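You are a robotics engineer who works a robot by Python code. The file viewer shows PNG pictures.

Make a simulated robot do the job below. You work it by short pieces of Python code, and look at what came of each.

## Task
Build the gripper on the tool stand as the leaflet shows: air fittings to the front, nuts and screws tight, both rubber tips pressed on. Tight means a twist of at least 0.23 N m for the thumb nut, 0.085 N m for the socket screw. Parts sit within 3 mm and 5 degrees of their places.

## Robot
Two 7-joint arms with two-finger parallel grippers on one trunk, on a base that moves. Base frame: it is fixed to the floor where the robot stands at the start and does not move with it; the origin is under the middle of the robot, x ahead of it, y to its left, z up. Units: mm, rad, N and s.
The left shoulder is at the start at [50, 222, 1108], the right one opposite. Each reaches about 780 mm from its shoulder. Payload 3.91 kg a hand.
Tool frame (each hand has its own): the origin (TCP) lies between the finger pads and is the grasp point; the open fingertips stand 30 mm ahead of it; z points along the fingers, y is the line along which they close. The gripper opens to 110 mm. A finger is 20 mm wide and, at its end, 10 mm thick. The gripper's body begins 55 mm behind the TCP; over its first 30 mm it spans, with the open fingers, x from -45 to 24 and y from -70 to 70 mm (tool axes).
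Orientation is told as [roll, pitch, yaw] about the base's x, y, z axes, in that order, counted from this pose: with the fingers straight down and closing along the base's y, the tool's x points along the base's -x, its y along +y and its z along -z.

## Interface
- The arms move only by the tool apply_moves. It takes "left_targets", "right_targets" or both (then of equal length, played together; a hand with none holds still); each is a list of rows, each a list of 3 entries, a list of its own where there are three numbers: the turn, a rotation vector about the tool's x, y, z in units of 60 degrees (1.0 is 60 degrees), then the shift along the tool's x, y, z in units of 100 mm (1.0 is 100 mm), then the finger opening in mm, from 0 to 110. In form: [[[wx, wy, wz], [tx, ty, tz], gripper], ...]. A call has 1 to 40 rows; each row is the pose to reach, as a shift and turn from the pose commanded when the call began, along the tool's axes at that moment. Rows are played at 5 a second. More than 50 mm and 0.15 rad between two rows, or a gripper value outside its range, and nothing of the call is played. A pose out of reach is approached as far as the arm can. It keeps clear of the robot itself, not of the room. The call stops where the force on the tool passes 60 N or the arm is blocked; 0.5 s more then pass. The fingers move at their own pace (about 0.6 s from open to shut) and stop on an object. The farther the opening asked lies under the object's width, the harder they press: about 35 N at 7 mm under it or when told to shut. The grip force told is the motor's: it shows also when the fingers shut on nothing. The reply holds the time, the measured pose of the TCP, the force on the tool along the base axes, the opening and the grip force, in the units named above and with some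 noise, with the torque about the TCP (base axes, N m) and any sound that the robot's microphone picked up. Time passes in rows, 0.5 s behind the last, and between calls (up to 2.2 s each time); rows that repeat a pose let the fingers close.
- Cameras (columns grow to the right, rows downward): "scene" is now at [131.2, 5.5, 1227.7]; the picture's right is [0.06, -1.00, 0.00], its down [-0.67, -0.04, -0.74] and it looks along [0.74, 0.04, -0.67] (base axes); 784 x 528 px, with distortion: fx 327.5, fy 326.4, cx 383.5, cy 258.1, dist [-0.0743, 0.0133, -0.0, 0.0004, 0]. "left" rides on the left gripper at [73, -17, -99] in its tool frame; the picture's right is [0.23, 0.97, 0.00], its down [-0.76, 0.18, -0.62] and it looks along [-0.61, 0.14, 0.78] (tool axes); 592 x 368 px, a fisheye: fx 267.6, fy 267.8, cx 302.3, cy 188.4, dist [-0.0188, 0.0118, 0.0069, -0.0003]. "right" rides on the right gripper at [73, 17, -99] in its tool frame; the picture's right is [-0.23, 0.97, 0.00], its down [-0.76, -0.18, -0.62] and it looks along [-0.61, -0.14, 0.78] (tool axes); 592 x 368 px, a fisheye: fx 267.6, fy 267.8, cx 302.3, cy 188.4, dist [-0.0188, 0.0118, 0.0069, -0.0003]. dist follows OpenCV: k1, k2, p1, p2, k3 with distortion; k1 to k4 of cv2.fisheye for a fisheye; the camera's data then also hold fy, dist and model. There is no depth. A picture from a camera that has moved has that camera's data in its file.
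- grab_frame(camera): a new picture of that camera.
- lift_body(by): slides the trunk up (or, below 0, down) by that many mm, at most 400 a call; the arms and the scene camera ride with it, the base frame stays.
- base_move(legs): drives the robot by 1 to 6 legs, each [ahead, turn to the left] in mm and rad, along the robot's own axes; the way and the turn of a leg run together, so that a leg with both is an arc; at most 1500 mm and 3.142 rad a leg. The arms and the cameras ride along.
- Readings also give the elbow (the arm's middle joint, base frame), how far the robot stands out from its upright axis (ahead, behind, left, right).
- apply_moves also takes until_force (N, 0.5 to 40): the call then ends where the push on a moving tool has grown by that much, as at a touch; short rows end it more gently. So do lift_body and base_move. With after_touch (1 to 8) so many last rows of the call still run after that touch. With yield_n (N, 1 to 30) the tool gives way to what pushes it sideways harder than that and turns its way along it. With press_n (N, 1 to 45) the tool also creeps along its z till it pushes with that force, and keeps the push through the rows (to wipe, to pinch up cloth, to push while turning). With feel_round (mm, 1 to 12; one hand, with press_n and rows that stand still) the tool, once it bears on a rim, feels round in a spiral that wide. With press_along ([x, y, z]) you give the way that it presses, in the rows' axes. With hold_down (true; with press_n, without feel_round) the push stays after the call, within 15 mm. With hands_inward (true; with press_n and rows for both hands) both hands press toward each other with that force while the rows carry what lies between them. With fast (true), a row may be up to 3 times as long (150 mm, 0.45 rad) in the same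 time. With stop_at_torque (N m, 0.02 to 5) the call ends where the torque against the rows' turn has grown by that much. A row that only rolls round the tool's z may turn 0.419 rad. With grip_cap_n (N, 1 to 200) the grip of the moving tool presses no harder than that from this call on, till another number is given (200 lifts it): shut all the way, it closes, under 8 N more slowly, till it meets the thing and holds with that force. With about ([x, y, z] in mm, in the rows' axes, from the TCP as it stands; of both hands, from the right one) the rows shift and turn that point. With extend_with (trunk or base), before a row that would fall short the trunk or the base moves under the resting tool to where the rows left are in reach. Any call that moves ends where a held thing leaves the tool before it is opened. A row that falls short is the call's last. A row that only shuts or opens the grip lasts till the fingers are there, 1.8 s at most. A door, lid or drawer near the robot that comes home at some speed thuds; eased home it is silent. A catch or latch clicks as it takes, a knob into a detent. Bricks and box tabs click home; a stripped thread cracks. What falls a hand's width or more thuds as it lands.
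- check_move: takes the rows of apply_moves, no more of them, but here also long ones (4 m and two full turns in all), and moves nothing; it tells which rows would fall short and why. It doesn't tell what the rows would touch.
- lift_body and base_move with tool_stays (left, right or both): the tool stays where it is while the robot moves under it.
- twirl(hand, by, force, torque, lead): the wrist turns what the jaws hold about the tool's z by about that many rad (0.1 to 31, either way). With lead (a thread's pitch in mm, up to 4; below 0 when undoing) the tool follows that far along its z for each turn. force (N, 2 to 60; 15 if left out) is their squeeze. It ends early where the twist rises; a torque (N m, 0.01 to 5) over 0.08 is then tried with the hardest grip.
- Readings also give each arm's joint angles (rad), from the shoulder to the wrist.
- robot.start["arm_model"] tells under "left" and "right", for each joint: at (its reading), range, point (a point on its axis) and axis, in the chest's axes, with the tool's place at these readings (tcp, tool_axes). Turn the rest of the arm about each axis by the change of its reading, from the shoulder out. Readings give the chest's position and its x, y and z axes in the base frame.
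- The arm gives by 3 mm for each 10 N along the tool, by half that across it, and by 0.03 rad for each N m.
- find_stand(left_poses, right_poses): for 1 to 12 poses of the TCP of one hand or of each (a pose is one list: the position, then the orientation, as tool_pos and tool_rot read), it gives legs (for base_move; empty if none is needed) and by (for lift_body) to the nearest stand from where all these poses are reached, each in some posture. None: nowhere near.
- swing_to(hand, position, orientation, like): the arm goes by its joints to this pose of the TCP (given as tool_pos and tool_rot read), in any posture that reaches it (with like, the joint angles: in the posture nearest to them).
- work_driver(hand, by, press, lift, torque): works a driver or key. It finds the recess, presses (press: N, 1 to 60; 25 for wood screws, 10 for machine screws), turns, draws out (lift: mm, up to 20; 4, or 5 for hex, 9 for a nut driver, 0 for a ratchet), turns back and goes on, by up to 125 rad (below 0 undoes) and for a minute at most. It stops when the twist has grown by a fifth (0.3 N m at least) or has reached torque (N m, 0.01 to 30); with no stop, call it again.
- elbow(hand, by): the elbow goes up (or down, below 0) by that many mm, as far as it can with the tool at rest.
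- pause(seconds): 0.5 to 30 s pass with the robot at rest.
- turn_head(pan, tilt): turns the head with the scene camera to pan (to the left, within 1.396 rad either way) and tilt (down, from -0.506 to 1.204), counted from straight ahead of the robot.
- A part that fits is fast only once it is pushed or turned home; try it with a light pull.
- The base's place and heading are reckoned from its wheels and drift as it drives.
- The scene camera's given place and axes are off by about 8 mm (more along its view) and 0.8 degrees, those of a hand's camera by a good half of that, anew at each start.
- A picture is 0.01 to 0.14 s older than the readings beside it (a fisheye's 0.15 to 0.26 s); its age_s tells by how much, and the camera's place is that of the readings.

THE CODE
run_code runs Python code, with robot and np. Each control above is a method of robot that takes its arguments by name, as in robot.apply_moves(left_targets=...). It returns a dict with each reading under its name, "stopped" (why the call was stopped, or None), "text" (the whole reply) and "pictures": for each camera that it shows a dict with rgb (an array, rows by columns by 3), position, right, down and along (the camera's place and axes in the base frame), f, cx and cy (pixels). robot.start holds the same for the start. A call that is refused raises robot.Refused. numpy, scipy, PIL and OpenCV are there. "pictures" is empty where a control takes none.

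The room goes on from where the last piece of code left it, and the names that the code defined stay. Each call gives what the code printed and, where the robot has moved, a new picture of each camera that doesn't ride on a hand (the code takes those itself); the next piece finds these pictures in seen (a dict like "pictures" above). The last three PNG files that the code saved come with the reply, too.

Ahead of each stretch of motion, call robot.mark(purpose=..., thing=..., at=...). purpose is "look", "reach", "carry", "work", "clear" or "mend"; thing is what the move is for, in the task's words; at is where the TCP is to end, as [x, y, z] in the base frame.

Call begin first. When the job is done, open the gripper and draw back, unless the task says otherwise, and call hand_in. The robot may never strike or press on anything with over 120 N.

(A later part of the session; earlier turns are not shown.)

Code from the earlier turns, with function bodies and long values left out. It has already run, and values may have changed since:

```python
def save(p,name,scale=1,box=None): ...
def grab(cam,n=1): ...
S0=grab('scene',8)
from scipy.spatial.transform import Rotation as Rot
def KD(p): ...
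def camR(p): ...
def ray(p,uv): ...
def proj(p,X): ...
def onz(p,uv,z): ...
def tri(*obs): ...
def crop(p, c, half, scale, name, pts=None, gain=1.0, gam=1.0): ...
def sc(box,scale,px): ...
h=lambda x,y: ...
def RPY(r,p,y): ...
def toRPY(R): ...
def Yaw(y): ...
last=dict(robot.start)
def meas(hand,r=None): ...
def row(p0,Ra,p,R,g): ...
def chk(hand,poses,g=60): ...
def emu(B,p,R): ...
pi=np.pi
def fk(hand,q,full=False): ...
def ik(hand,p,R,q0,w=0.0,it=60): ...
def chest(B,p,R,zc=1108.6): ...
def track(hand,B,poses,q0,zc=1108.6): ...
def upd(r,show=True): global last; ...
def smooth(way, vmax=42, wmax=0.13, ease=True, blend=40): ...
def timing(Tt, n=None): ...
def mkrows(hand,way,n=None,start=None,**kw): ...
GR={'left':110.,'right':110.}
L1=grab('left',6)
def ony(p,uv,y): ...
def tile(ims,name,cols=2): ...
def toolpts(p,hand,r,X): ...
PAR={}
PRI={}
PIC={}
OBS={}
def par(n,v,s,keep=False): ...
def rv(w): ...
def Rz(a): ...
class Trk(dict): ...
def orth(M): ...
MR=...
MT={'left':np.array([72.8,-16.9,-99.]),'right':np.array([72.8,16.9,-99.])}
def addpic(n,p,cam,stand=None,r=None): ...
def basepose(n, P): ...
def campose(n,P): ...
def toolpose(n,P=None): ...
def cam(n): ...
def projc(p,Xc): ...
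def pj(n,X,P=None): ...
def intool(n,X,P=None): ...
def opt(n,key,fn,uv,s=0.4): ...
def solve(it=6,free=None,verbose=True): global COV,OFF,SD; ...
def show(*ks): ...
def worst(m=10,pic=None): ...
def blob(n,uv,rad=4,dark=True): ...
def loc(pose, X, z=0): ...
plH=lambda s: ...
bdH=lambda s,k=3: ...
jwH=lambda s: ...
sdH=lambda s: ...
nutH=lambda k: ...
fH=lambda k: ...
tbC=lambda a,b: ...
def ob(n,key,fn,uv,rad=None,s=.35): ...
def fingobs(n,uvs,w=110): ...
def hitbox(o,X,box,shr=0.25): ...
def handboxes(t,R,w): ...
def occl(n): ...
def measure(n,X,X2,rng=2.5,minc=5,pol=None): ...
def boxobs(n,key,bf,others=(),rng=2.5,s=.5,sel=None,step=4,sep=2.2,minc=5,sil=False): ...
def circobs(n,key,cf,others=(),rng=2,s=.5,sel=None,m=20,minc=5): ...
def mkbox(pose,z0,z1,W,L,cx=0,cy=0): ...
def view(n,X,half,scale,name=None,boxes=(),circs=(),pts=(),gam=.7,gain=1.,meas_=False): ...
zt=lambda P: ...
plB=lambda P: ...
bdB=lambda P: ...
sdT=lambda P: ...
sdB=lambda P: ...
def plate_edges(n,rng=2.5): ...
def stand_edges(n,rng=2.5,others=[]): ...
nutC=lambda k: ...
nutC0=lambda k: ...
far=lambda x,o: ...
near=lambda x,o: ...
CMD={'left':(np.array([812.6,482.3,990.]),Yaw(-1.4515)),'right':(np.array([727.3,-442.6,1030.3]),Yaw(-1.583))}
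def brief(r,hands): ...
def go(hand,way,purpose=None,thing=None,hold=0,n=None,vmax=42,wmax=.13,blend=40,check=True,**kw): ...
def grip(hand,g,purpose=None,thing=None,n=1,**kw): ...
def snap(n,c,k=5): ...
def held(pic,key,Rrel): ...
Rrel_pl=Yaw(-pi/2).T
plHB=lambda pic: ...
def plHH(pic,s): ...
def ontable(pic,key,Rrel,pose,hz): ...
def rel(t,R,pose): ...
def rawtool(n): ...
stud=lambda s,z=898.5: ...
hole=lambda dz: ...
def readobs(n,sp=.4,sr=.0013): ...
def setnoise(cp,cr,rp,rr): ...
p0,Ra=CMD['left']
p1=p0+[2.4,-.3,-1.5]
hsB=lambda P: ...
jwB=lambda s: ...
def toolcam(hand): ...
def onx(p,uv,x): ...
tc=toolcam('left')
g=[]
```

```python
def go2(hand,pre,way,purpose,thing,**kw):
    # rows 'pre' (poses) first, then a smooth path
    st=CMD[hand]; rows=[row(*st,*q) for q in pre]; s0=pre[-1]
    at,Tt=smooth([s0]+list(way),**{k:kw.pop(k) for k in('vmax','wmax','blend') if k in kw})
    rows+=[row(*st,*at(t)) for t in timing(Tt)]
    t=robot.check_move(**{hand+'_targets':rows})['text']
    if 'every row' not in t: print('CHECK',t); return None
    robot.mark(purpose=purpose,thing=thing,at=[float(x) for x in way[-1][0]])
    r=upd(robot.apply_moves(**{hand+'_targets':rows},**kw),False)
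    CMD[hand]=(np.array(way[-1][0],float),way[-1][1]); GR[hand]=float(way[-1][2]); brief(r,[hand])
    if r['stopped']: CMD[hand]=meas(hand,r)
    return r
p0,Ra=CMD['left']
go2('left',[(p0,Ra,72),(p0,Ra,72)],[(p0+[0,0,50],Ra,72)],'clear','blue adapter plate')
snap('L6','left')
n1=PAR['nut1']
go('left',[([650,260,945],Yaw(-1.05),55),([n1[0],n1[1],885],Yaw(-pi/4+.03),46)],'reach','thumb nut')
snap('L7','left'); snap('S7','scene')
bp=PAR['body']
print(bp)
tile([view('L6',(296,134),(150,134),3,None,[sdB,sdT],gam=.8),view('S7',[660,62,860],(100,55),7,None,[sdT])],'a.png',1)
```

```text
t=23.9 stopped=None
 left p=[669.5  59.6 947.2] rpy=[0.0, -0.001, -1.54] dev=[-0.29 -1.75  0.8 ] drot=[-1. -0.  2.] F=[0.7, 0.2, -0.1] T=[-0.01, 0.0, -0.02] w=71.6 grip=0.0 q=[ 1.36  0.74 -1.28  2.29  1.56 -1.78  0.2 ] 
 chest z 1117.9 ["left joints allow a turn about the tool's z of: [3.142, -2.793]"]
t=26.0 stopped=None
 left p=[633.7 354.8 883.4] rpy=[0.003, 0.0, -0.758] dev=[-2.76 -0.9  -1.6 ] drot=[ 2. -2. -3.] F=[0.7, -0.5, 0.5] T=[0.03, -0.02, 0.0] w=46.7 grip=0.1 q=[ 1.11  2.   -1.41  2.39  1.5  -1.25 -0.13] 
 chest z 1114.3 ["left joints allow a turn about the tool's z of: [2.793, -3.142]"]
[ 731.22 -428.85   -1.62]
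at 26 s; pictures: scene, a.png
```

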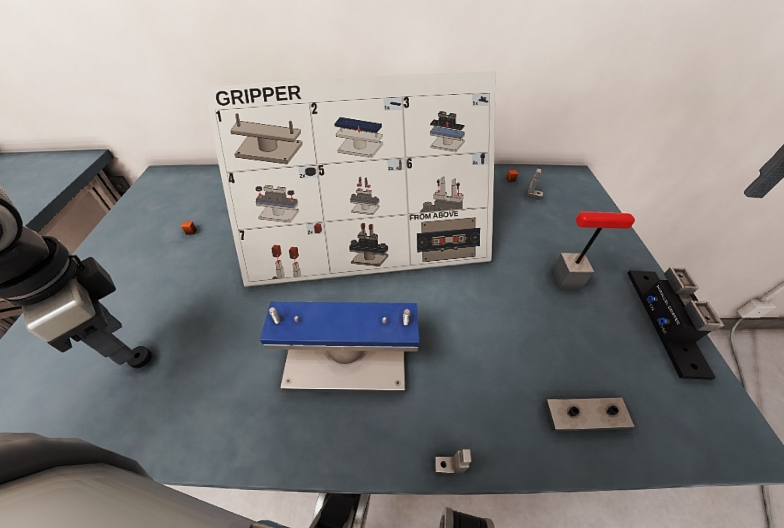

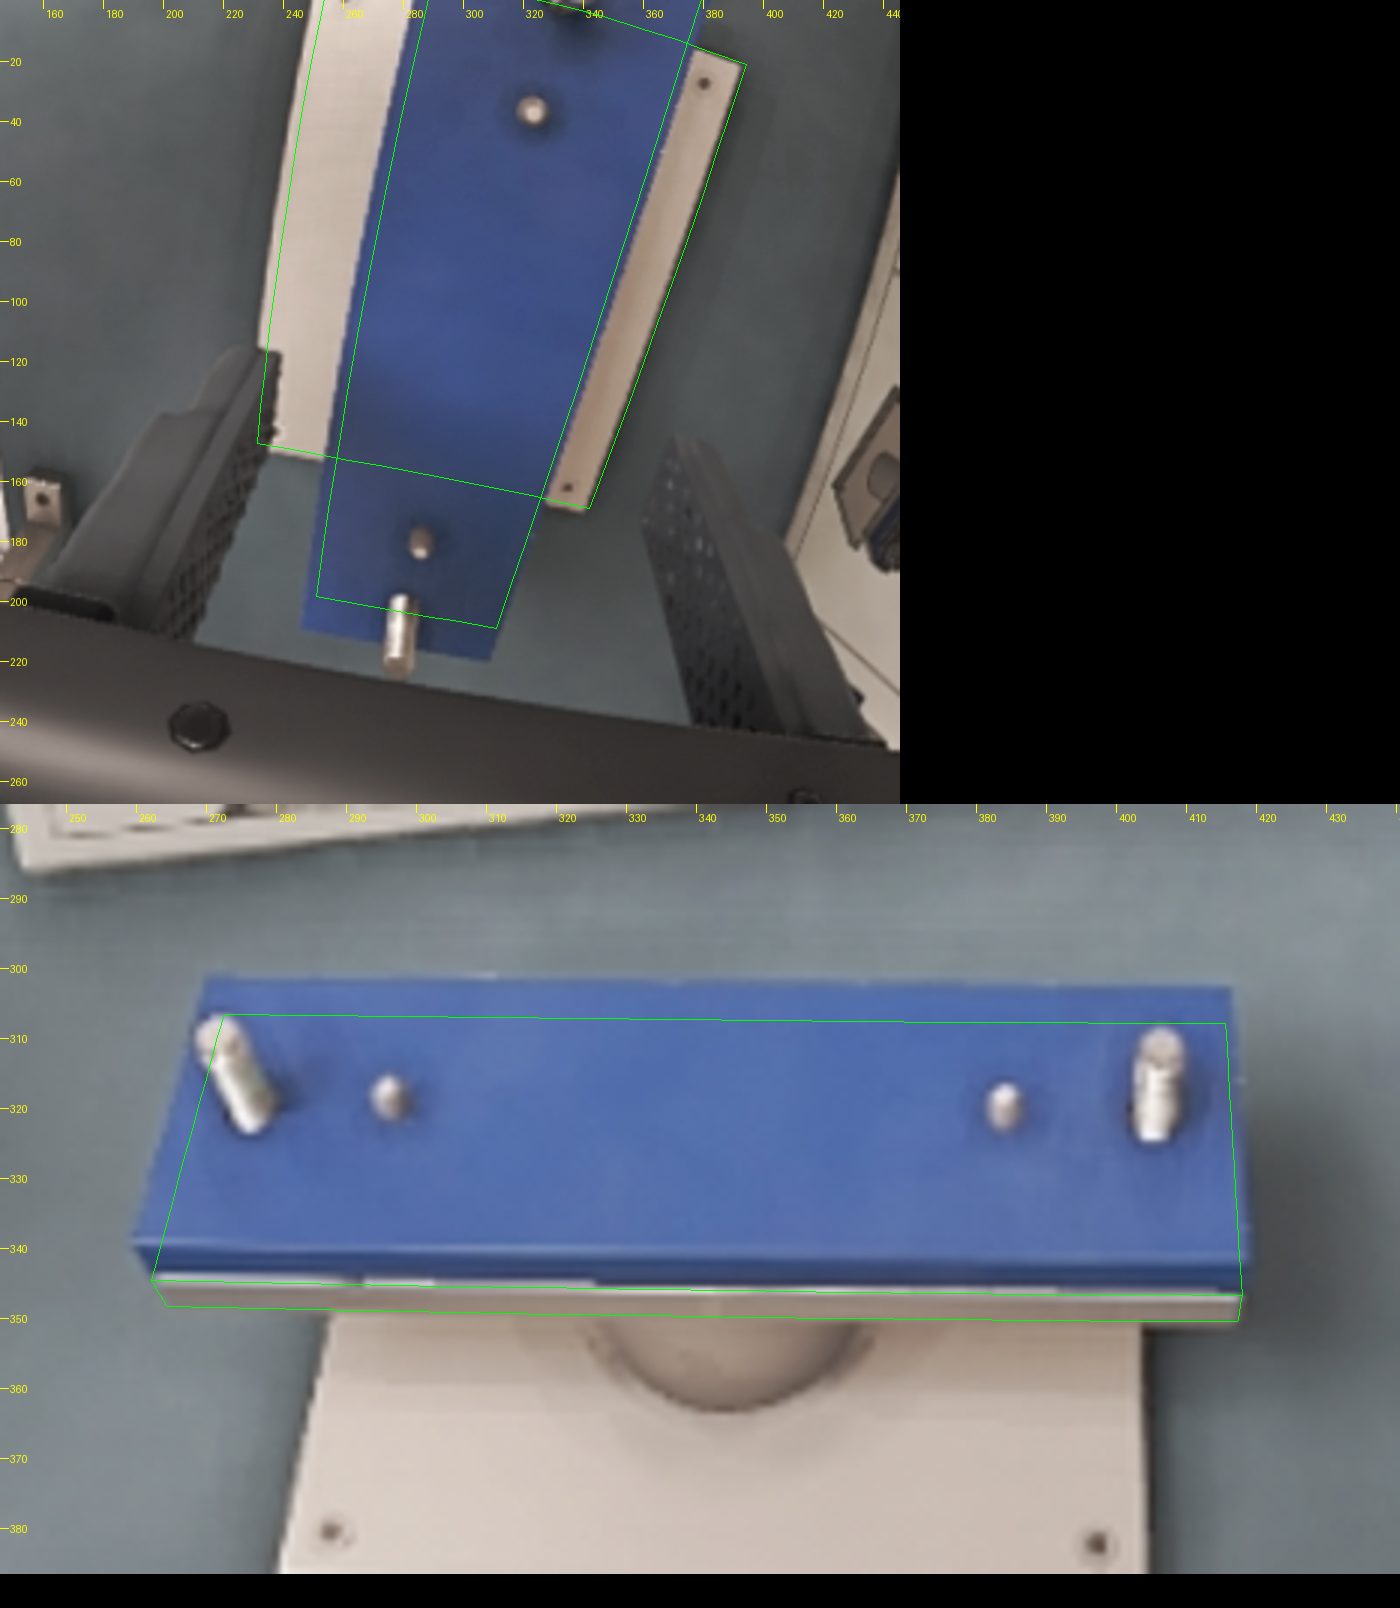

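```python
r=robot.grab_frame(camera='left'); print(r['text'],r['taken'])
snap('L7b','left')
for n in('L6','L7','L7b'):
    t,R=rawtool(n); tm,Rm=meas(PIC[n]['cam'],PIC[n]['r']); print(n,t,t-tm,Rot.from_matrix(R@Rm.T).as_rotvec()*1000,PIC[n]['p']['age_s'])
print(blob('L7',pj('L7',nutH('nut1')(PAR))[0],8),blob('L7b',pj('L7',nutH('nut1')(PAR))[0],8),pj('L7',nutH('nut1')(PAR)))
view('L7b',(296,184),(296,184),2,'a.png',[sdB,sdT],circs=[nutC('nut1')],gam=.8)
```

```text
taken 
L6 [667.41  59.41 945.61] [-2.09 -0.19 -1.59] [-2.15  0.92 -1.86] 0.23
L7 [632.22 354.27 883.47] [-1.48 -0.53  0.07] [-1.25  0.46 -0.65] 0.23
L7b [632.22 354.27 883.47] [-1.48 -0.53  0.07] [-1.25  0.46 -0.65] 0.23
[309.47 115.02] [309.46 115.01] [[307.4  119.86]]
at 26 s; pictures: a.png
```

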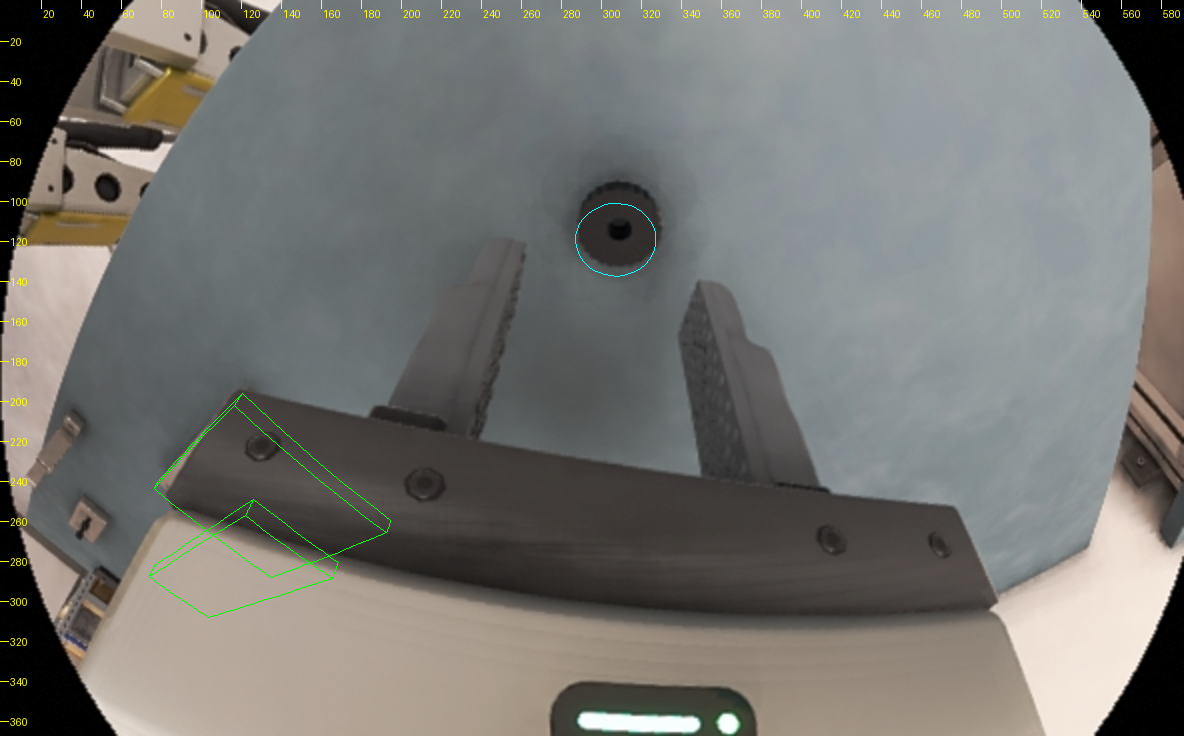

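```python
def snap(n,c,k=5):
    p=grab(c,k); addpic(n,p,c,r=last)
    if c!='scene':
        PIC[n]['w']=last[c+'_gripper_width']; PRI['n_'+n]=(np.zeros(6),np.array([1.]*3+[.002]*3)); readobs(n,.5,.0013)
    PIC[n]['hands']=[(*meas(hd),last[hd+'_gripper_width']) for hd in('left','right') if hd!=c]
    return p
def droppic(n):
    for k in [k for k in OBS if k[0]==n]: del OBS[k]
    PAR.pop('n_'+n,None)
droppic('L7');droppic('L7b')
for n in('L3','L6'): PRI['n_'+n]=(np.zeros(6),np.array([3.]*3+[.004]*3)); readobs(n,3,.003)
readobs('L5',1,.0015)
bp=PAR['body']
go('right',[([bp[0],bp[1],960],Yaw(-2.6),80),([bp[0],bp[1],915],Yaw(bp[2]-pi/2),66)],'reach','gripper body',hold=2)
snap('R3','right'); snap('L8','left'); snap('S8','scene')
for n in('L8','R3'):
    t,R=rawtool(n); tm,Rm=meas(PIC[n]['cam'],PIC[n]['r']); print(n,t,tm,t-tm,Rot.from_matrix(R@Rm.T).as_rotvec()*1000,PIC[n]['p']['age_s'])
print(blob('L8',pj('L8',nutH('nut1')(PAR))[0],8),pj('L8',nutH('nut1')(PAR)))
par('hs_d',[84,41,49],10); par('jw_d',[39,25.5,69,54,31],10)
view('R3',(296,184),(296,184),2,'a.png',[bdB,hsB,jwB(1),jwB(-1)],gam=.7)
```

```text
t=29.3 stopped=None
 right p=[ 730.6 -428.   916.4] rpy=[-0.003, -0.002, 3.093] dev=[-0.62  0.85  1.4 ] drot=[ 3.  2. -2.] F=[0.2, 0.2, 0.0] T=[-0.03, -0.03, -0.03] w=66.1 grip=0.0 q=[ 1.64  1.04 -1.7   1.59 -1.53  1.5   0.38] 
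 chest z 1117.7 ["right joints allow a turn about the tool's z of: [2.618, -3.316]"]
L8 [632.17 353.85 883.7 ] [633.6 354.4 883.7] [-1.43 -0.55  0.  ] [-1.42 -0.69 -1.27] 0.235
R3 [ 730.95 -428.67  914.91] [ 730.6 -428.   916.4] [ 0.35 -0.67 -1.49] [ 2.34  0.92 -1.  ] 0.229
[305.55 118.54] [[307.87 119.58]]
at 29 s; pictures: scene, a.png
```

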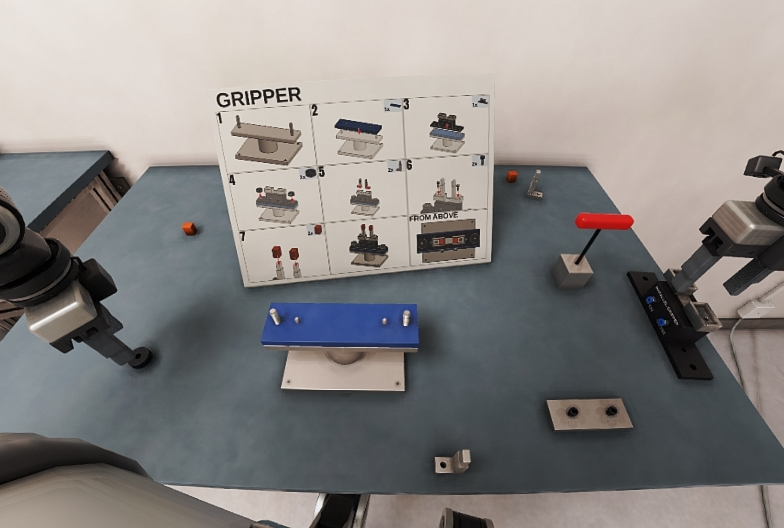

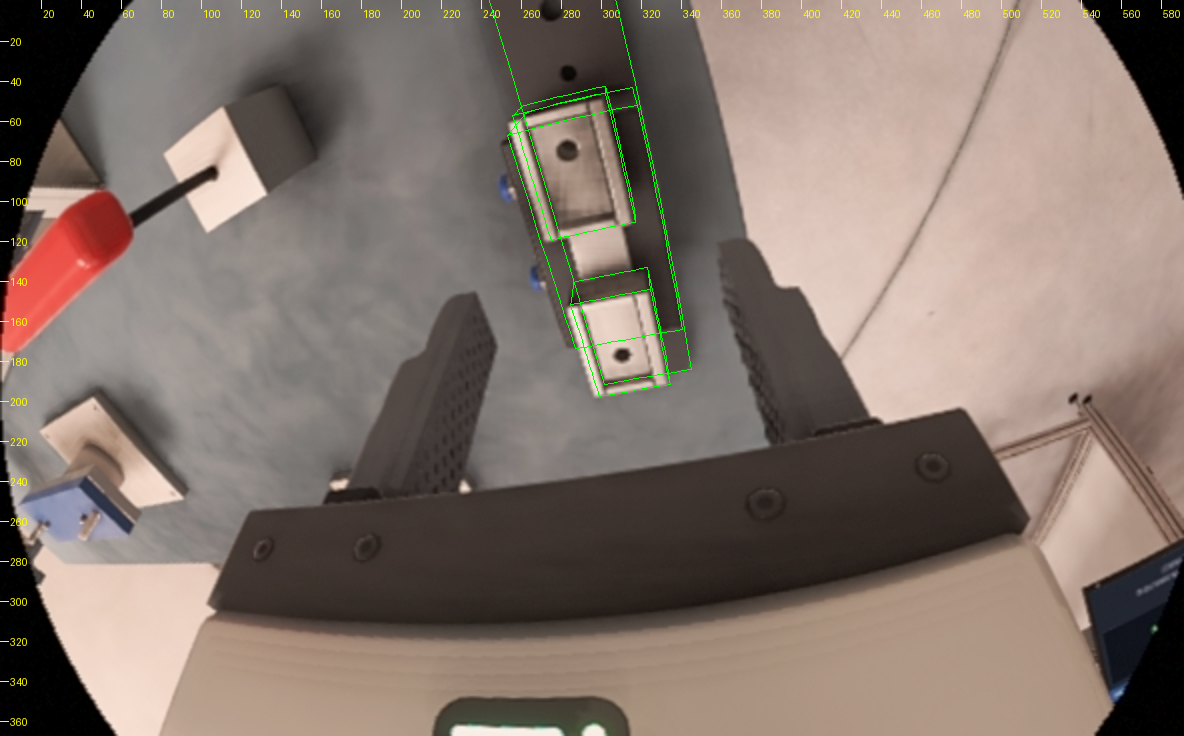

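```python
ob('L8','n1',nutH('nut1'),(305.5,118.5),8)
ob('R3','bf',bdH(1,4),(283.2,35.8),6);ob('R3','jF',jwH(1),(282.9,74.5),8);ob('R3','jN',jwH(-1),(310,176.8),6.5)
def body_edges(n,rng):
    oth=[hsB,jwB(1),jwB(-1)]
    boxobs(n,'bdB',bdB,oth,rng=rng,sil=True,s=.6)
    boxobs(n,'hsB',hsB,[jwB(1),jwB(-1)],rng=rng,sil=True,s=.7,sel=lambda l,u:l[2]>-1,minc=12)
    for s in(1,-1): boxobs(n,'jw%d'%s,jwB(s),[jwB(-s)],rng=rng,sil=True,minc=15)
solve(3)
for rng in(2.5,1.5):
    for n in('R3','R2','S2'): body_edges(n,rng)
    circobs('L8','n1t',nutC('nut1'),sel=far,rng=rng)
    solve(3)
worst(8); show('m_right','m_left','zt','body','bd_d','hs_d','jw_d','pl_d','nut1','nut_d','n_R3','n_L8')
print(toolpose('R3')[0],toolpose('L8')[0])
tile([view('R3',(295,100),(55,100),7,None,gam=.7),view('R3',(295,100),(55,100),7,None,[bdB,hsB,jwB(1),jwB(-1)],gam=.7,meas_=True)],'a.png')
print(tri((cam('S2'),np.array([650,298.6])),(cam('R2'),np.array([315,31.2]))),tri((cam('S2'),np.array([661.5,321])),(cam('R2'),np.array([279.3,38.2]))))
```

```text
rms 0.39690691116926985 n 958 step 0.1087504538933357
rms 0.5413278509647605 n 1239 step 0.4352522820619861
rms 0.46169562128617786 n 1219 step 0.07701667641717347
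[(2.3, ('R2', 'hsB')), (1.9, ('S0', 'tb-1-1')), (1.8, ('L2', 'n1b')), (1.8, ('L5', 'f1')), (1.6, ('R3', 'read')), (1.6, ('S0', 'bF')), (1.6, ('S2', 'n1b')), (1.5, ('R3', 'bf'))]
m_right [ 1.9817  0.6289  2.2249  0.0013 -0.0014 -0.0072] +- [0.2711 0.4112 0.4757 0.0018 0.0014 0.0011]
m_left [ 0.7641  3.0493  2.4578  0.0077 -0.0056 -0.0024] +- [0.2316 0.4109 0.46   0.0017 0.0012 0.001 ]
zt [798.163] +- [0.601]
body [ 730.53  -428.333   -1.617] +- [0.362 0.445 0.002]
bd_d [189.803  46.157   7.663  36.794  65.378] +- [0.447 0.284 0.392 0.162 0.418]
hs_d [84.018 42.535 47.1  ] +- [0.692 0.437 0.671]
jw_d [37.92  25.405 69.704 54.089 30.904] +- [0.207 0.156 0.347 0.34  0.098]
pl_d [189.794  55.798  11.362  80.02   53.609] +- [0.331 0.158 0.221 0.161 0.29 ]
nut1 [636.209 355.176] +- [0.353 0.358]
nut_d [14.218 14.157] +- [0.332 0.142]
n_R3 [-0.1069 -1.0399  1.1882  0.0006  0.0013  0.0004] +- [0.3757 0.4834 0.3642 0.0011 0.001  0.001 ]
n_L8 [ 1.1884  0.2952 -0.0643  0.0008  0.0012 -0.0003] +- [0.3662 0.3706 0.4328 0.0011 0.0011 0.0011]
[ 730.86 -429.89  916.06] [633.36 354.31 883.58]
(array([ 751.74, -398.  ,  826.08]), [[-0.1, -0.0], [-0.1, 0.1]]) (array([ 712.18, -396.54,  825.18]), [[-0.1, -0.1], [-0.1, 0.1]])
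at 29 s; pictures: a.png
```

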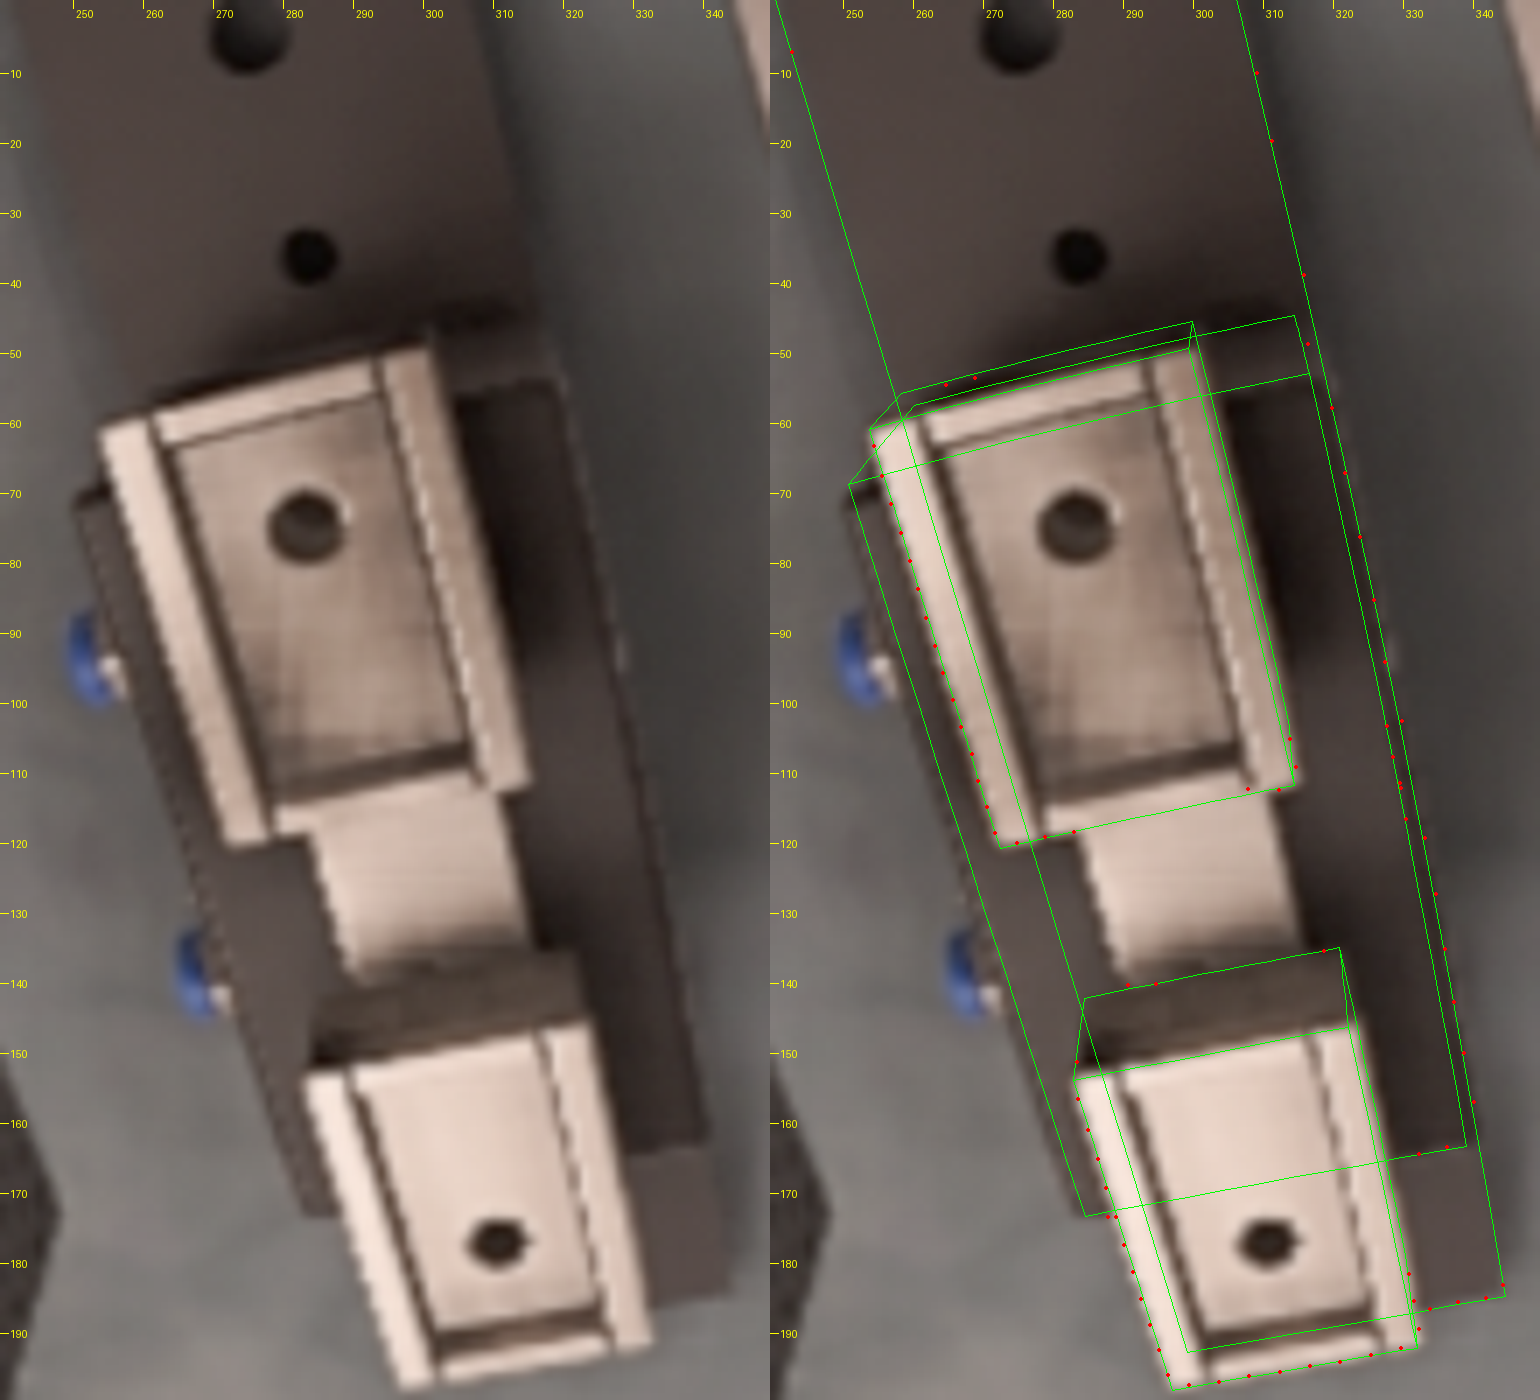

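```python
PAR['hs_d'][:]=[84,44,50]
for n in('R3','R2','S2'): body_edges(n,1.2)
solve(3); show('hs_d','body')
def corr(hand,pic,p,R):
    # command that brings the fitted tool pose of that picture to (p,R)
    t,Rt=toolpose(pic); c,Rc=CMD[hand]
    return c+(np.array(p,float)-t), R@Rt.T@Rc
bp=PAR['body']
p,R=corr('right','R3',[bp[0],bp[1],856.5],Yaw(bp[2]-pi/2)); print(p,toRPY(R))
go('right',[(p,R,58)],'reach','gripper body',vmax=25)
grip('right',30,n=2)
snap('R4','right')
view('R4',(296,184),(296,184),2,'a.png',[bdB,hsB,jwB(1),jwB(-1)],gam=.7)
```

```text
rms 0.4280432338815851 n 1258 step 0.07624020860093662
hs_d [83.061 44.669 48.878] +- [0.553 0.242 0.582]
body [ 730.564 -428.184   -1.617] +- [0.362 0.433 0.002]
[ 730.9  -427.38  855.4 ] [0.  0.  3.1]
t=30.6 stopped=None
 right p=[ 730.5 -428.3  855.9] rpy=[0.005, 0.005, 3.093] dev=[-0.4  -0.92  0.5 ] drot=[-1. -2. -5.] F=[0.7, 0.0, 0.2] T=[0.02, 0.01, -0.01] w=57.8 grip=0.1 q=[ 1.52  1.02 -1.73  1.57 -1.6   1.36  0.39] 
 chest z 1117.7 ["right joints allow a turn about the tool's z of: [2.618, -3.316]"]
t=31.3 stopped=None
 right p=[ 730.2 -427.8  856. ] rpy=[0.004, 0.005, 3.095] dev=[-0.7  -0.42  0.6 ] drot=[-0. -2. -3.] F=[-0.5, 0.9, -0.7] T=[-0.09, 0.0, 0.03] w=45.5 grip=35.6 q=[ 1.52  1.02 -1.73  1.57 -1.6   1.36  0.39] 
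 chest z 1117.7 ["right joints allow a turn about the tool's z of: [2.618, -3.316]"]
at 31 s; pictures: scene, a.png
```

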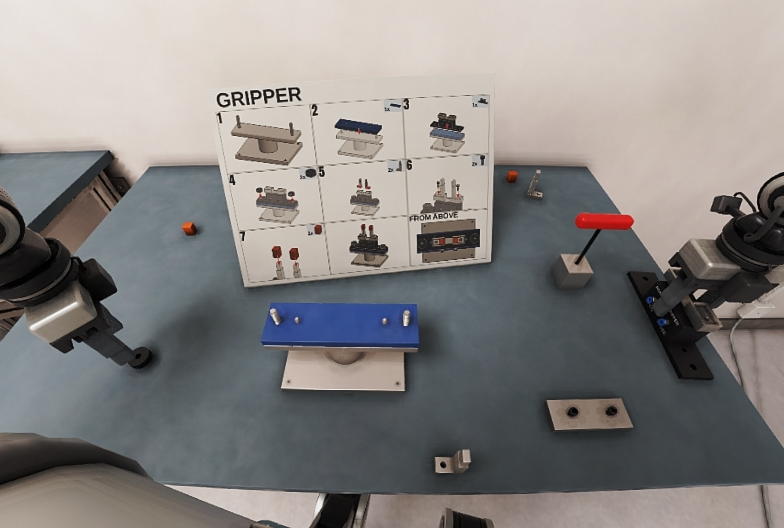

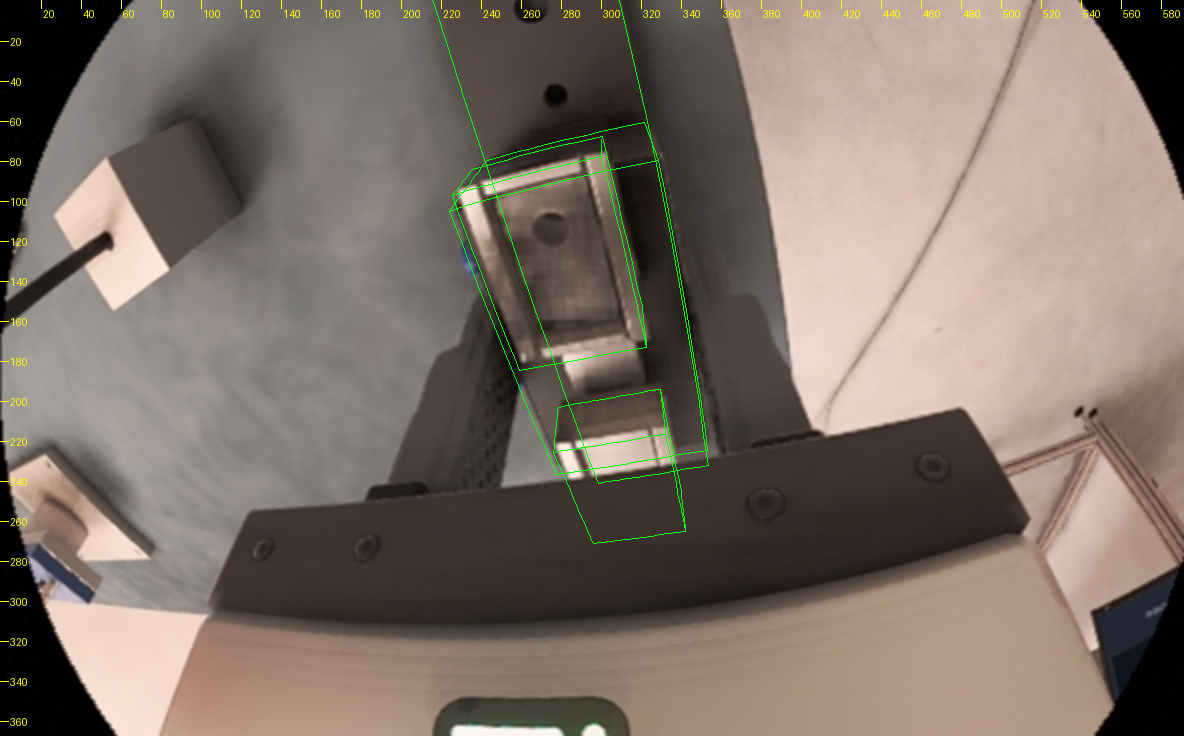

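```python
print('key hole',tri((cam('S2'),np.array([576.8,262.])),(cam('R3'),np.array([106,86.])),(cam('R1'),np.array([549,63.]))))
print('handle',tri((cam('S2'),np.array([604.5,220.])),(cam('S1'),np.array([543.5,162.]))))
sp=PAR['stand']; p0,Ra=CMD['right']; yb=PAR['body'][2]-pi/2
dR=Ra@Yaw(yb).T
Y=lambda y:Yaw(y)
go('right',[(p0+[-5,0,60],Ra,30),([660,-330,975],Y(yb+.5),30),([665,-20,978],Y(sp[2]-pi/2-.1),30),([sp[0],sp[1],964],Y(sp[2]-pi/2),30)],'carry','gripper body',hold=2)
snap('R5','right'); snap('S9','scene')
tile([view('R5',(296,184),(296,184),2,None,[sdT,sdB],gam=.8),view('S9',[660,62,890],(118,75),5,None,[sdT])],'a.png',1)
```

```text
key hole (array([ 808.32, -293.91,  843.24]), [[0.4, 0.0], [-0.8, -0.4], [-0.4, -0.3]])
handle (array([ 811.9 , -297.78,  929.61]), [[0.1, -0.1], [-0.1, 0.0]])
t=35.2 stopped=None
 right p=[670.9  60.3 967.1] rpy=[-0.005, 0.002, -1.546] dev=[ 2.73 -2.24  3.1 ] drot=[ 2.  5. -5.] F=[0.0, -0.4, -5.2] T=[-0.01, 0.01, 0.03] w=45.5 grip=35.6 q=[ 1.71 -0.15 -1.57  1.58 -1.43  1.55 -0.08] 
 chest z 1118.8 ["right joints allow a turn about the tool's z of: [3.142, -2.793]"]
at 35 s; pictures: scene, a.png
```

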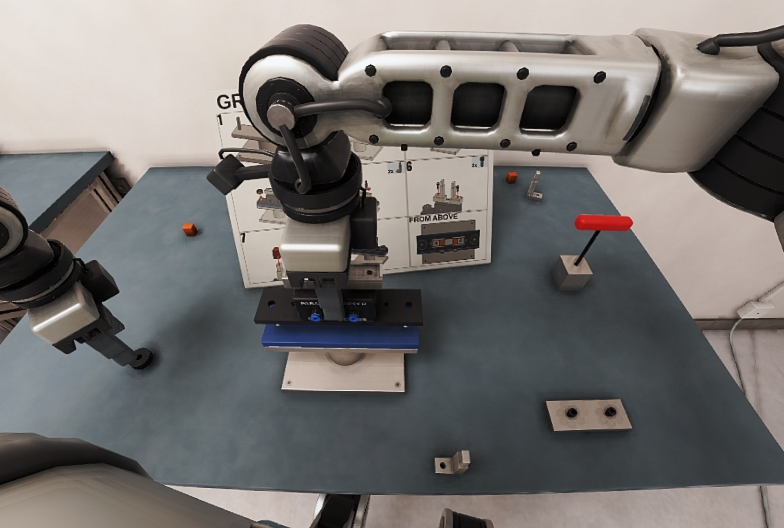

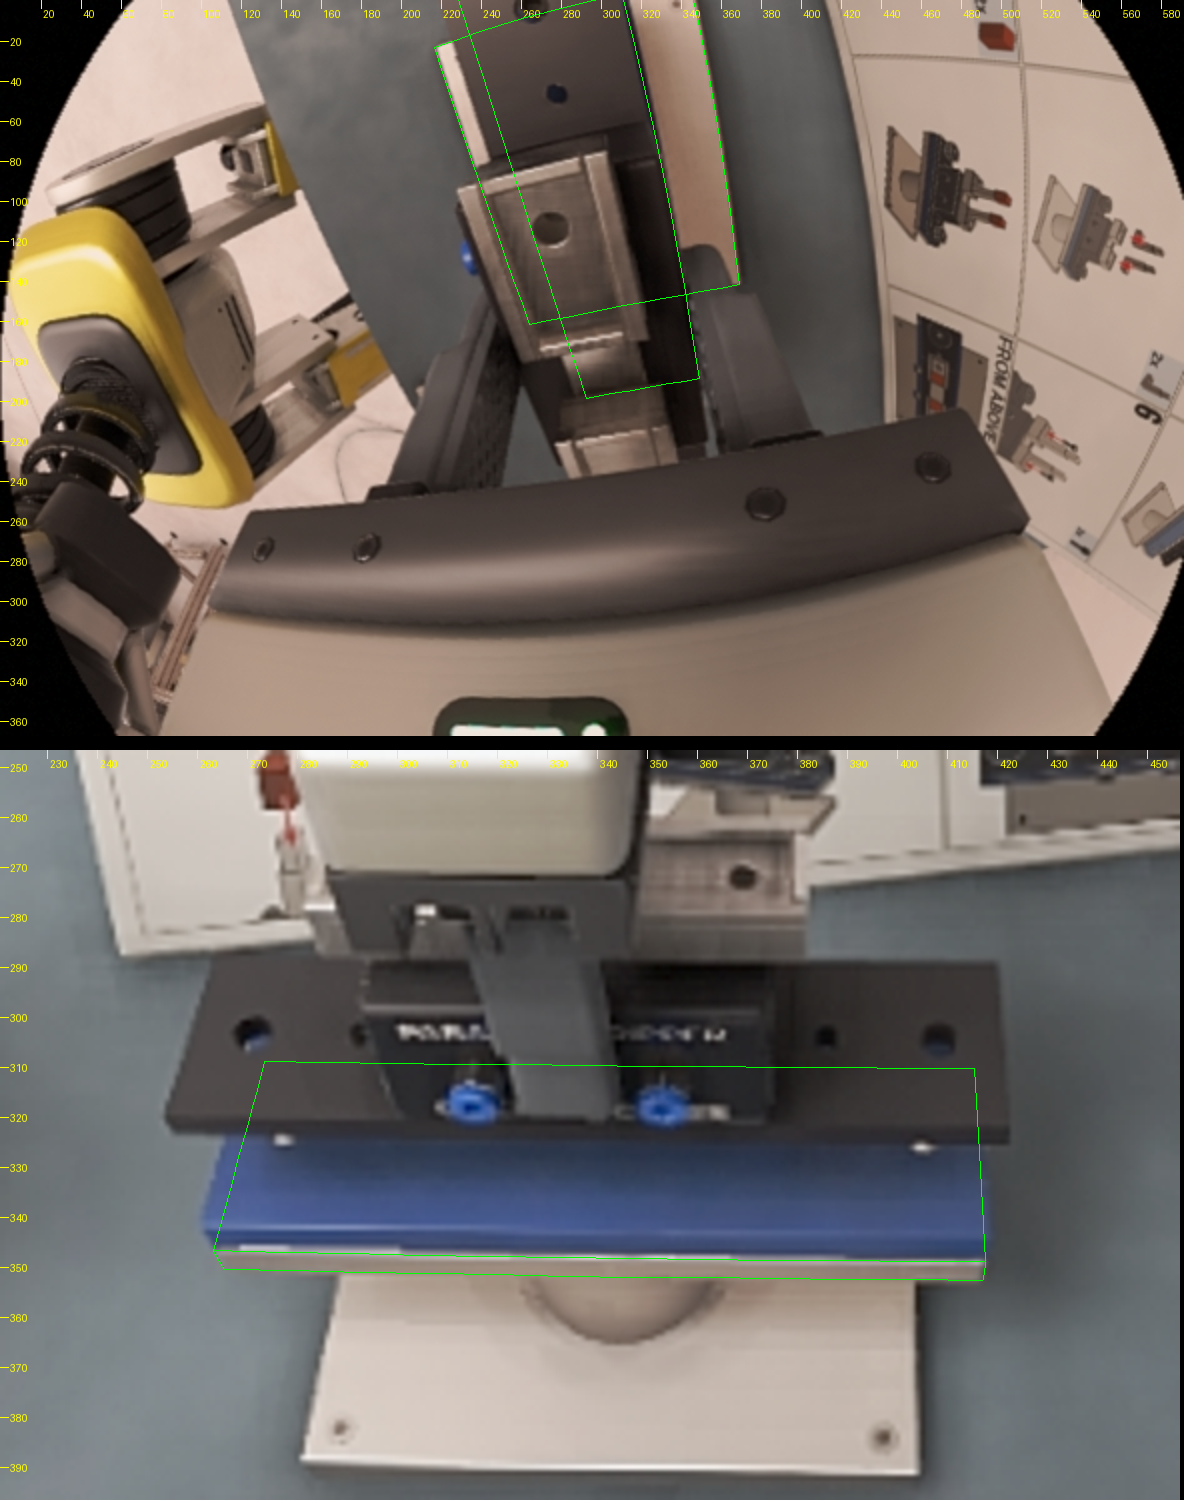

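```python
def fbox(F,z0,z1,W,L,cx=0,cy=0):
    t,R=F; return t+R@np.array([cx,cy,(z0+z1)/2]),R,np.array([W/2,L/2,(z1-z0)/2])
def fpt(F,X): t,R=F; return t+np.reshape(np.array(X,float),(-1,3))@R.T
def bodymodel(Ff):
    m={}
    m['fl']=lambda P:fbox(Ff(P),0,P['bd_d'][2],P['bd_d'][1],P['bd_d'][0])
    m['hs']=lambda P:fbox(Ff(P),P['bd_d'][2],P['hs_d'][2],P['hs_d'][1],P['hs_d'][0])
    for s in(1,-1):
        m['jw%d'%s]=lambda P,s=s:fbox(Ff(P),P['jw_d'][3],P['jw_d'][2],P['jw_d'][1],P['jw_d'][0],0,s*P['jw_d'][4])
        m['jh%d'%s]=lambda P,s=s:fpt(Ff(P),[0,s*P['bd_d'][3],P['bd_d'][4]])
        m['h%d'%s]=lambda P,s=s:fpt(Ff(P),[0,s*P['pl_d'][3],P['bd_d'][2]])
        m['p%d'%s]=lambda P,s=s:fpt(Ff(P),[0,s*P['pl_d'][4],P['bd_d'][2]])
    return m
def body_edges2(n,m,rng,sel=None,oth=[],hs=False):
    boxobs(n,'bdB',m['fl'],[m['hs'],m['jw1'],m['jw-1']]+oth,rng=rng,sil=True,s=.6,sel=sel)
    for s in(1,-1): boxobs(n,'jw%d'%s,m['jw%d'%s],[m['jw%d'%-s]]+oth,rng=rng,sil=True,minc=15,sel=sel)
par('bdh',[0,0,58,0,0,0],np.array([1.5,.2,1.5,.003,.01,.003]))
m4=bodymodel(held('R4','bdh',Rrel_pl)); m5=bodymodel(held('R5','bdh',Rrel_pl))
OBS[('R4','ontable')]=ontable('R4','bdh',Rrel_pl,'body',lambda P:0)
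par('keyb',[808,-294,843],20)
for n,uv in(('S2',(576.8,262)),('R3',(106,86)),('R1',(549,63)),('R4',(53,119.5))): opt(n,'keyb',lambda P:P['keyb'],uv,1.)
ob('R4','p1',m4['p1'],(277,46.8),8); ob('R4','jh1',m4['jh1'],(274.5,113),11.5,s=.7); ob('R5','jh1',m5['jh1'],(274.8,113.3),11.5,s=.7); opt('R5','p1',m5['p1'],(278,46.5),.6)
opt('S9','h1',m5['h1'],(271,303),.5);opt('S9','h-1',m5['h-1'],(408.2,304.3),.5);ob('S9','p-1',m5['p-1'],(385.6,303.8),3.5);ob('S9','jh-1',m5['jh-1'],(369,272),4)
ob('S9','sR',sdH(-1),(397.1,384.1),3);ob('S9','sL',sdH(1),(288.6,382.1),3);ob('S9','f1',fH('f1'),(442.8,465),4.5)
par('plate2',[668.4,62.7,.028],np.array([2,2,.02]))
OBS[('x','plate2')]=lambda P:(P['plate2']-P['stand'])/[.5,.5,.005]
pl2B=lambda P:mkbox(P['plate2'],zt(P)+P['sd_d'][2],zt(P)+P['sd_d'][2]+P['pl_d'][2],P['pl_d'][1],P['pl_d'][0])
par('stud',[899,3.6],np.array([3,.5]))
studT=lambda s:(lambda P:loc(P['stand'],[0,s*80,P['stud'][0]])[0])
opt('S7','stR',studT(-1),(406.3,311.2),.4); opt('S7','stL',studT(1),(271.6,309.8),.4); opt('R0','stR',studT(-1),(365.1,210.7),.6); opt('L0','stR',studT(-1),(101.2,176.3),.7)
ob('S7','sR',sdH(-1),(397.2,382.3),3);ob('S7','sL',sdH(1),(287.8,380.4),3)
solve(3)
for rng in(2.5,1.5):
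    body_edges2('R4',m4,rng,sel=lambda l,u:u[1]<125); body_edges2('R5',m5,rng,sel=lambda l,u:u[1]<125)
    body_edges2('S9',m5,rng,sel=lambda l,u:not(283<u[0]<352))
    boxobs('S9','pl2',pl2B,[m5['fl']],rng=rng,sil=True,sel=lambda l,u:l[2]>-1); boxobs('S7','pl2',pl2B,[],rng=rng,sil=True,sel=lambda l,u:l[2]>-1)
    for n in('S9','R5','S7'): stand_edges(n,rng,[pl2B]+([m5['fl'],m5['hs'],m5['jw1']] if n!='S7' else []))
    solve(3)
worst(8); show('m_right','zt','bdh','bd_d','stand','plate2','sd_d','stud','n_R5')
print('body vs stand',rel(*held('R5','bdh',Rrel_pl)(PAR),PAR['stand']),'vs plate',rel(*held('R5','bdh',Rrel_pl)(PAR),PAR['plate2'])[0],'tool',toolpose('R5')[0])
tile([view('R5',(290,80),(90,80),5,None,[sdB,m5['fl'],m5['jw1']],meas_=True,circs=[lambda P:(studT(1)(P),np.eye(3),3.6)]),view('R5',(265,15),(30,15),15,None,gam=.5),view('S9',[660,62,890],(100,65),5,None,[sdT,m5['fl'],m5['jw-1']],meas_=True)],'a.png',1)
```

```text
moved R4 jh1 (274.5, 113) [274.81 114.49]
rms 0.42680630105244355 n 1319 step 0.0864629520601894
rms 0.47502813993669724 n 1627 step 0.07867444136493035
rms 0.44886107747535303 n 1627 step 0.00880850668339709
[(1.9, ('L5', 'f1')), (1.8, ('L2', 'n1b')), (1.7, ('S0', 'tb-1-1')), (1.7, ('S2', 'n1b')), (1.6, ('R5', 'p1')), (1.6, ('S0', 'bF')), (1.6, ('R0', 'read')), (1.6, ('R3', 'read'))]
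m_right [ 2.2976  0.5398  1.8299  0.0004 -0.0026 -0.0079] +- [0.2302 0.3728 0.4582 0.0015 0.0012 0.001 ]
zt [798.038] +- [0.542]
bdh [-0.589 -0.147 58.374 -0.001 -0.003 -0.   ] +- [0.221 0.142 0.564 0.002 0.002 0.002]
bd_d [189.767  46.154   7.738  36.781  65.456] +- [0.341 0.182 0.324 0.131 0.324]
stand [668.2641  62.2777   0.0295] +- [0.356 0.323 0.001]
plate2 [668.705  62.297   0.029] +- [0.412 0.358 0.003]
sd_d [189.645  55.114  65.973 160.025 119.92   10.301  71.215  50.413] +- [0.365 0.273 0.451 0.258 0.567 0.429 0.173 0.32 ]
stud [898.8467   3.6   ] +- [0.805 0.5  ]
n_R5 [-0.4617 -0.2842  0.9819 -0.0007  0.0004  0.0001] +- [0.3409 0.3757 0.3826 0.001  0.001  0.001 ]
body vs stand (array([  1.87,  -2.05, 908.22]), array([-0.98,  3.93, -4.27])) vs plate [  1.43  -2.06 908.22] tool [670.64  60.74 966.6 ]
at 35 s; pictures: none, as the robot has not moved
```

```python
def resync(hand,a=.6):
    p,R=meas(hand); c,Rc=CMD[hand]
    CMD[hand]=(p.copy(),rv(a*Rot.from_matrix(R@Rc.T).as_rotvec())@Rc)
def place_target(hand,pic,key,Rrel,t_obj,R_obj):
    e=PAR[key]; Rt=R_obj@(rv(e[3:])@Rrel).T
    return corr(hand,pic,np.array(t_obj,float)-Rt@e[:3],Rt)
def descend(hand,p1,R1,dz,g,thing,f=8,vmax=5,purpose='carry',**kw):
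    r=go(hand,[(p1,R1,g),(p1+[0,0,-dz],R1,g)],purpose,thing,vmax=vmax,blend=.5,until_force=f,**kw)
    if r['stopped']:
        CMD[hand]=(np.array([p1[0],p1[1],meas(hand)[0][2]]),R1)
    return r
resync('right')
c=(PAR['stand']*.4+PAR['plate2']*.6)
p1,R1=place_target('right','R5','bdh',Rrel_pl,[c[0],c[1],904],Rz(c[2])); print(p1,toRPY(R1)*1000,CMD['right'][0])
r=descend('right',p1,R1,33,30,'gripper body')
```

```text
[669.    62.25 962.88] [    0.93     2.18 -1539.88] [670.9  60.3 967.1]
t=37.8 stopped=stopped in row 10 (right hand): the force on the tool changed by as much as was asked; the commanded pose now lies on the row's line, as far along as the tool got
 right p=[667.7  64.2 934.6] rpy=[0.004, 0.002, -1.539] dev=[-1.3   1.95  4.72] drot=[-0. -3.  1.] F=[0.0, -4.7, -4.9] T=[0.02, -0.02, 0.0] w=45.5 grip=35.1 q=[ 1.66 -0.16 -1.63  1.6  -1.49  1.5  -0.06] 
 chest z 1118.8 ["right joints allow a turn about the tool's z of: [3.142, -2.793]", "stopped in row 10 (right hand): the force on the tool changed by as much as was asked; the commanded pose now lies on the row's line, as far along as the tool got"]
at 38 s; pictures: scene
```

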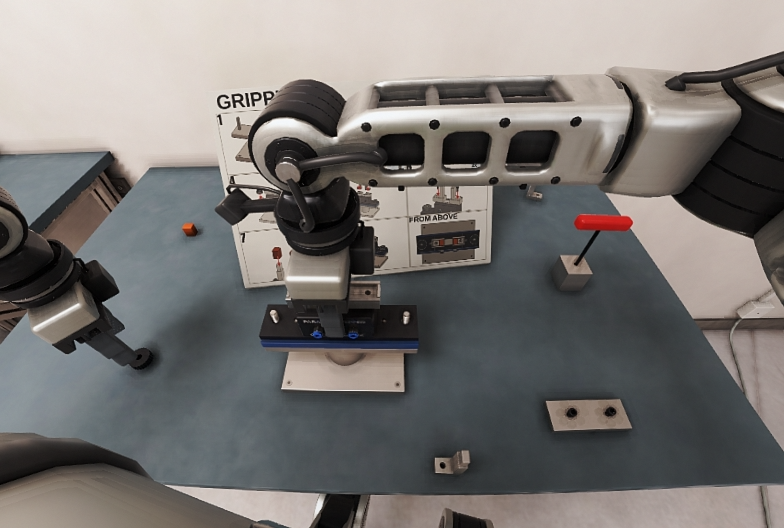

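```python
p0,Ra=CMD['right']
go('right',[(p0+[0,-.7,-2.5],Ra,30)],'carry','gripper body',n=2,hold=1)
snap('R6','right'); snap('S10','scene')
tile([view('R6',(290,80),(90,80),5,None),view('S10',[660,62,890],(100,55),7,None,[sdT])],'a.png',1)
```

```text
t=38.5 stopped=None
 right p=[667.7  64.1 934.5] rpy=[0.004, 0.005, -1.537] dev=[-1.3   2.55  2.4 ] drot=[ 3. -3.  3.] F=[1.8, -1.3, 1.2] T=[-0.14, 0.06, -0.01] w=45.5 grip=35.1 q=[ 1.66 -0.16 -1.63  1.6  -1.49  1.49 -0.06] 
 chest z 1119.0 ["right joints allow a turn about the tool's z of: [3.316, -2.793]"]
at 39 s; pictures: scene, a.png
```

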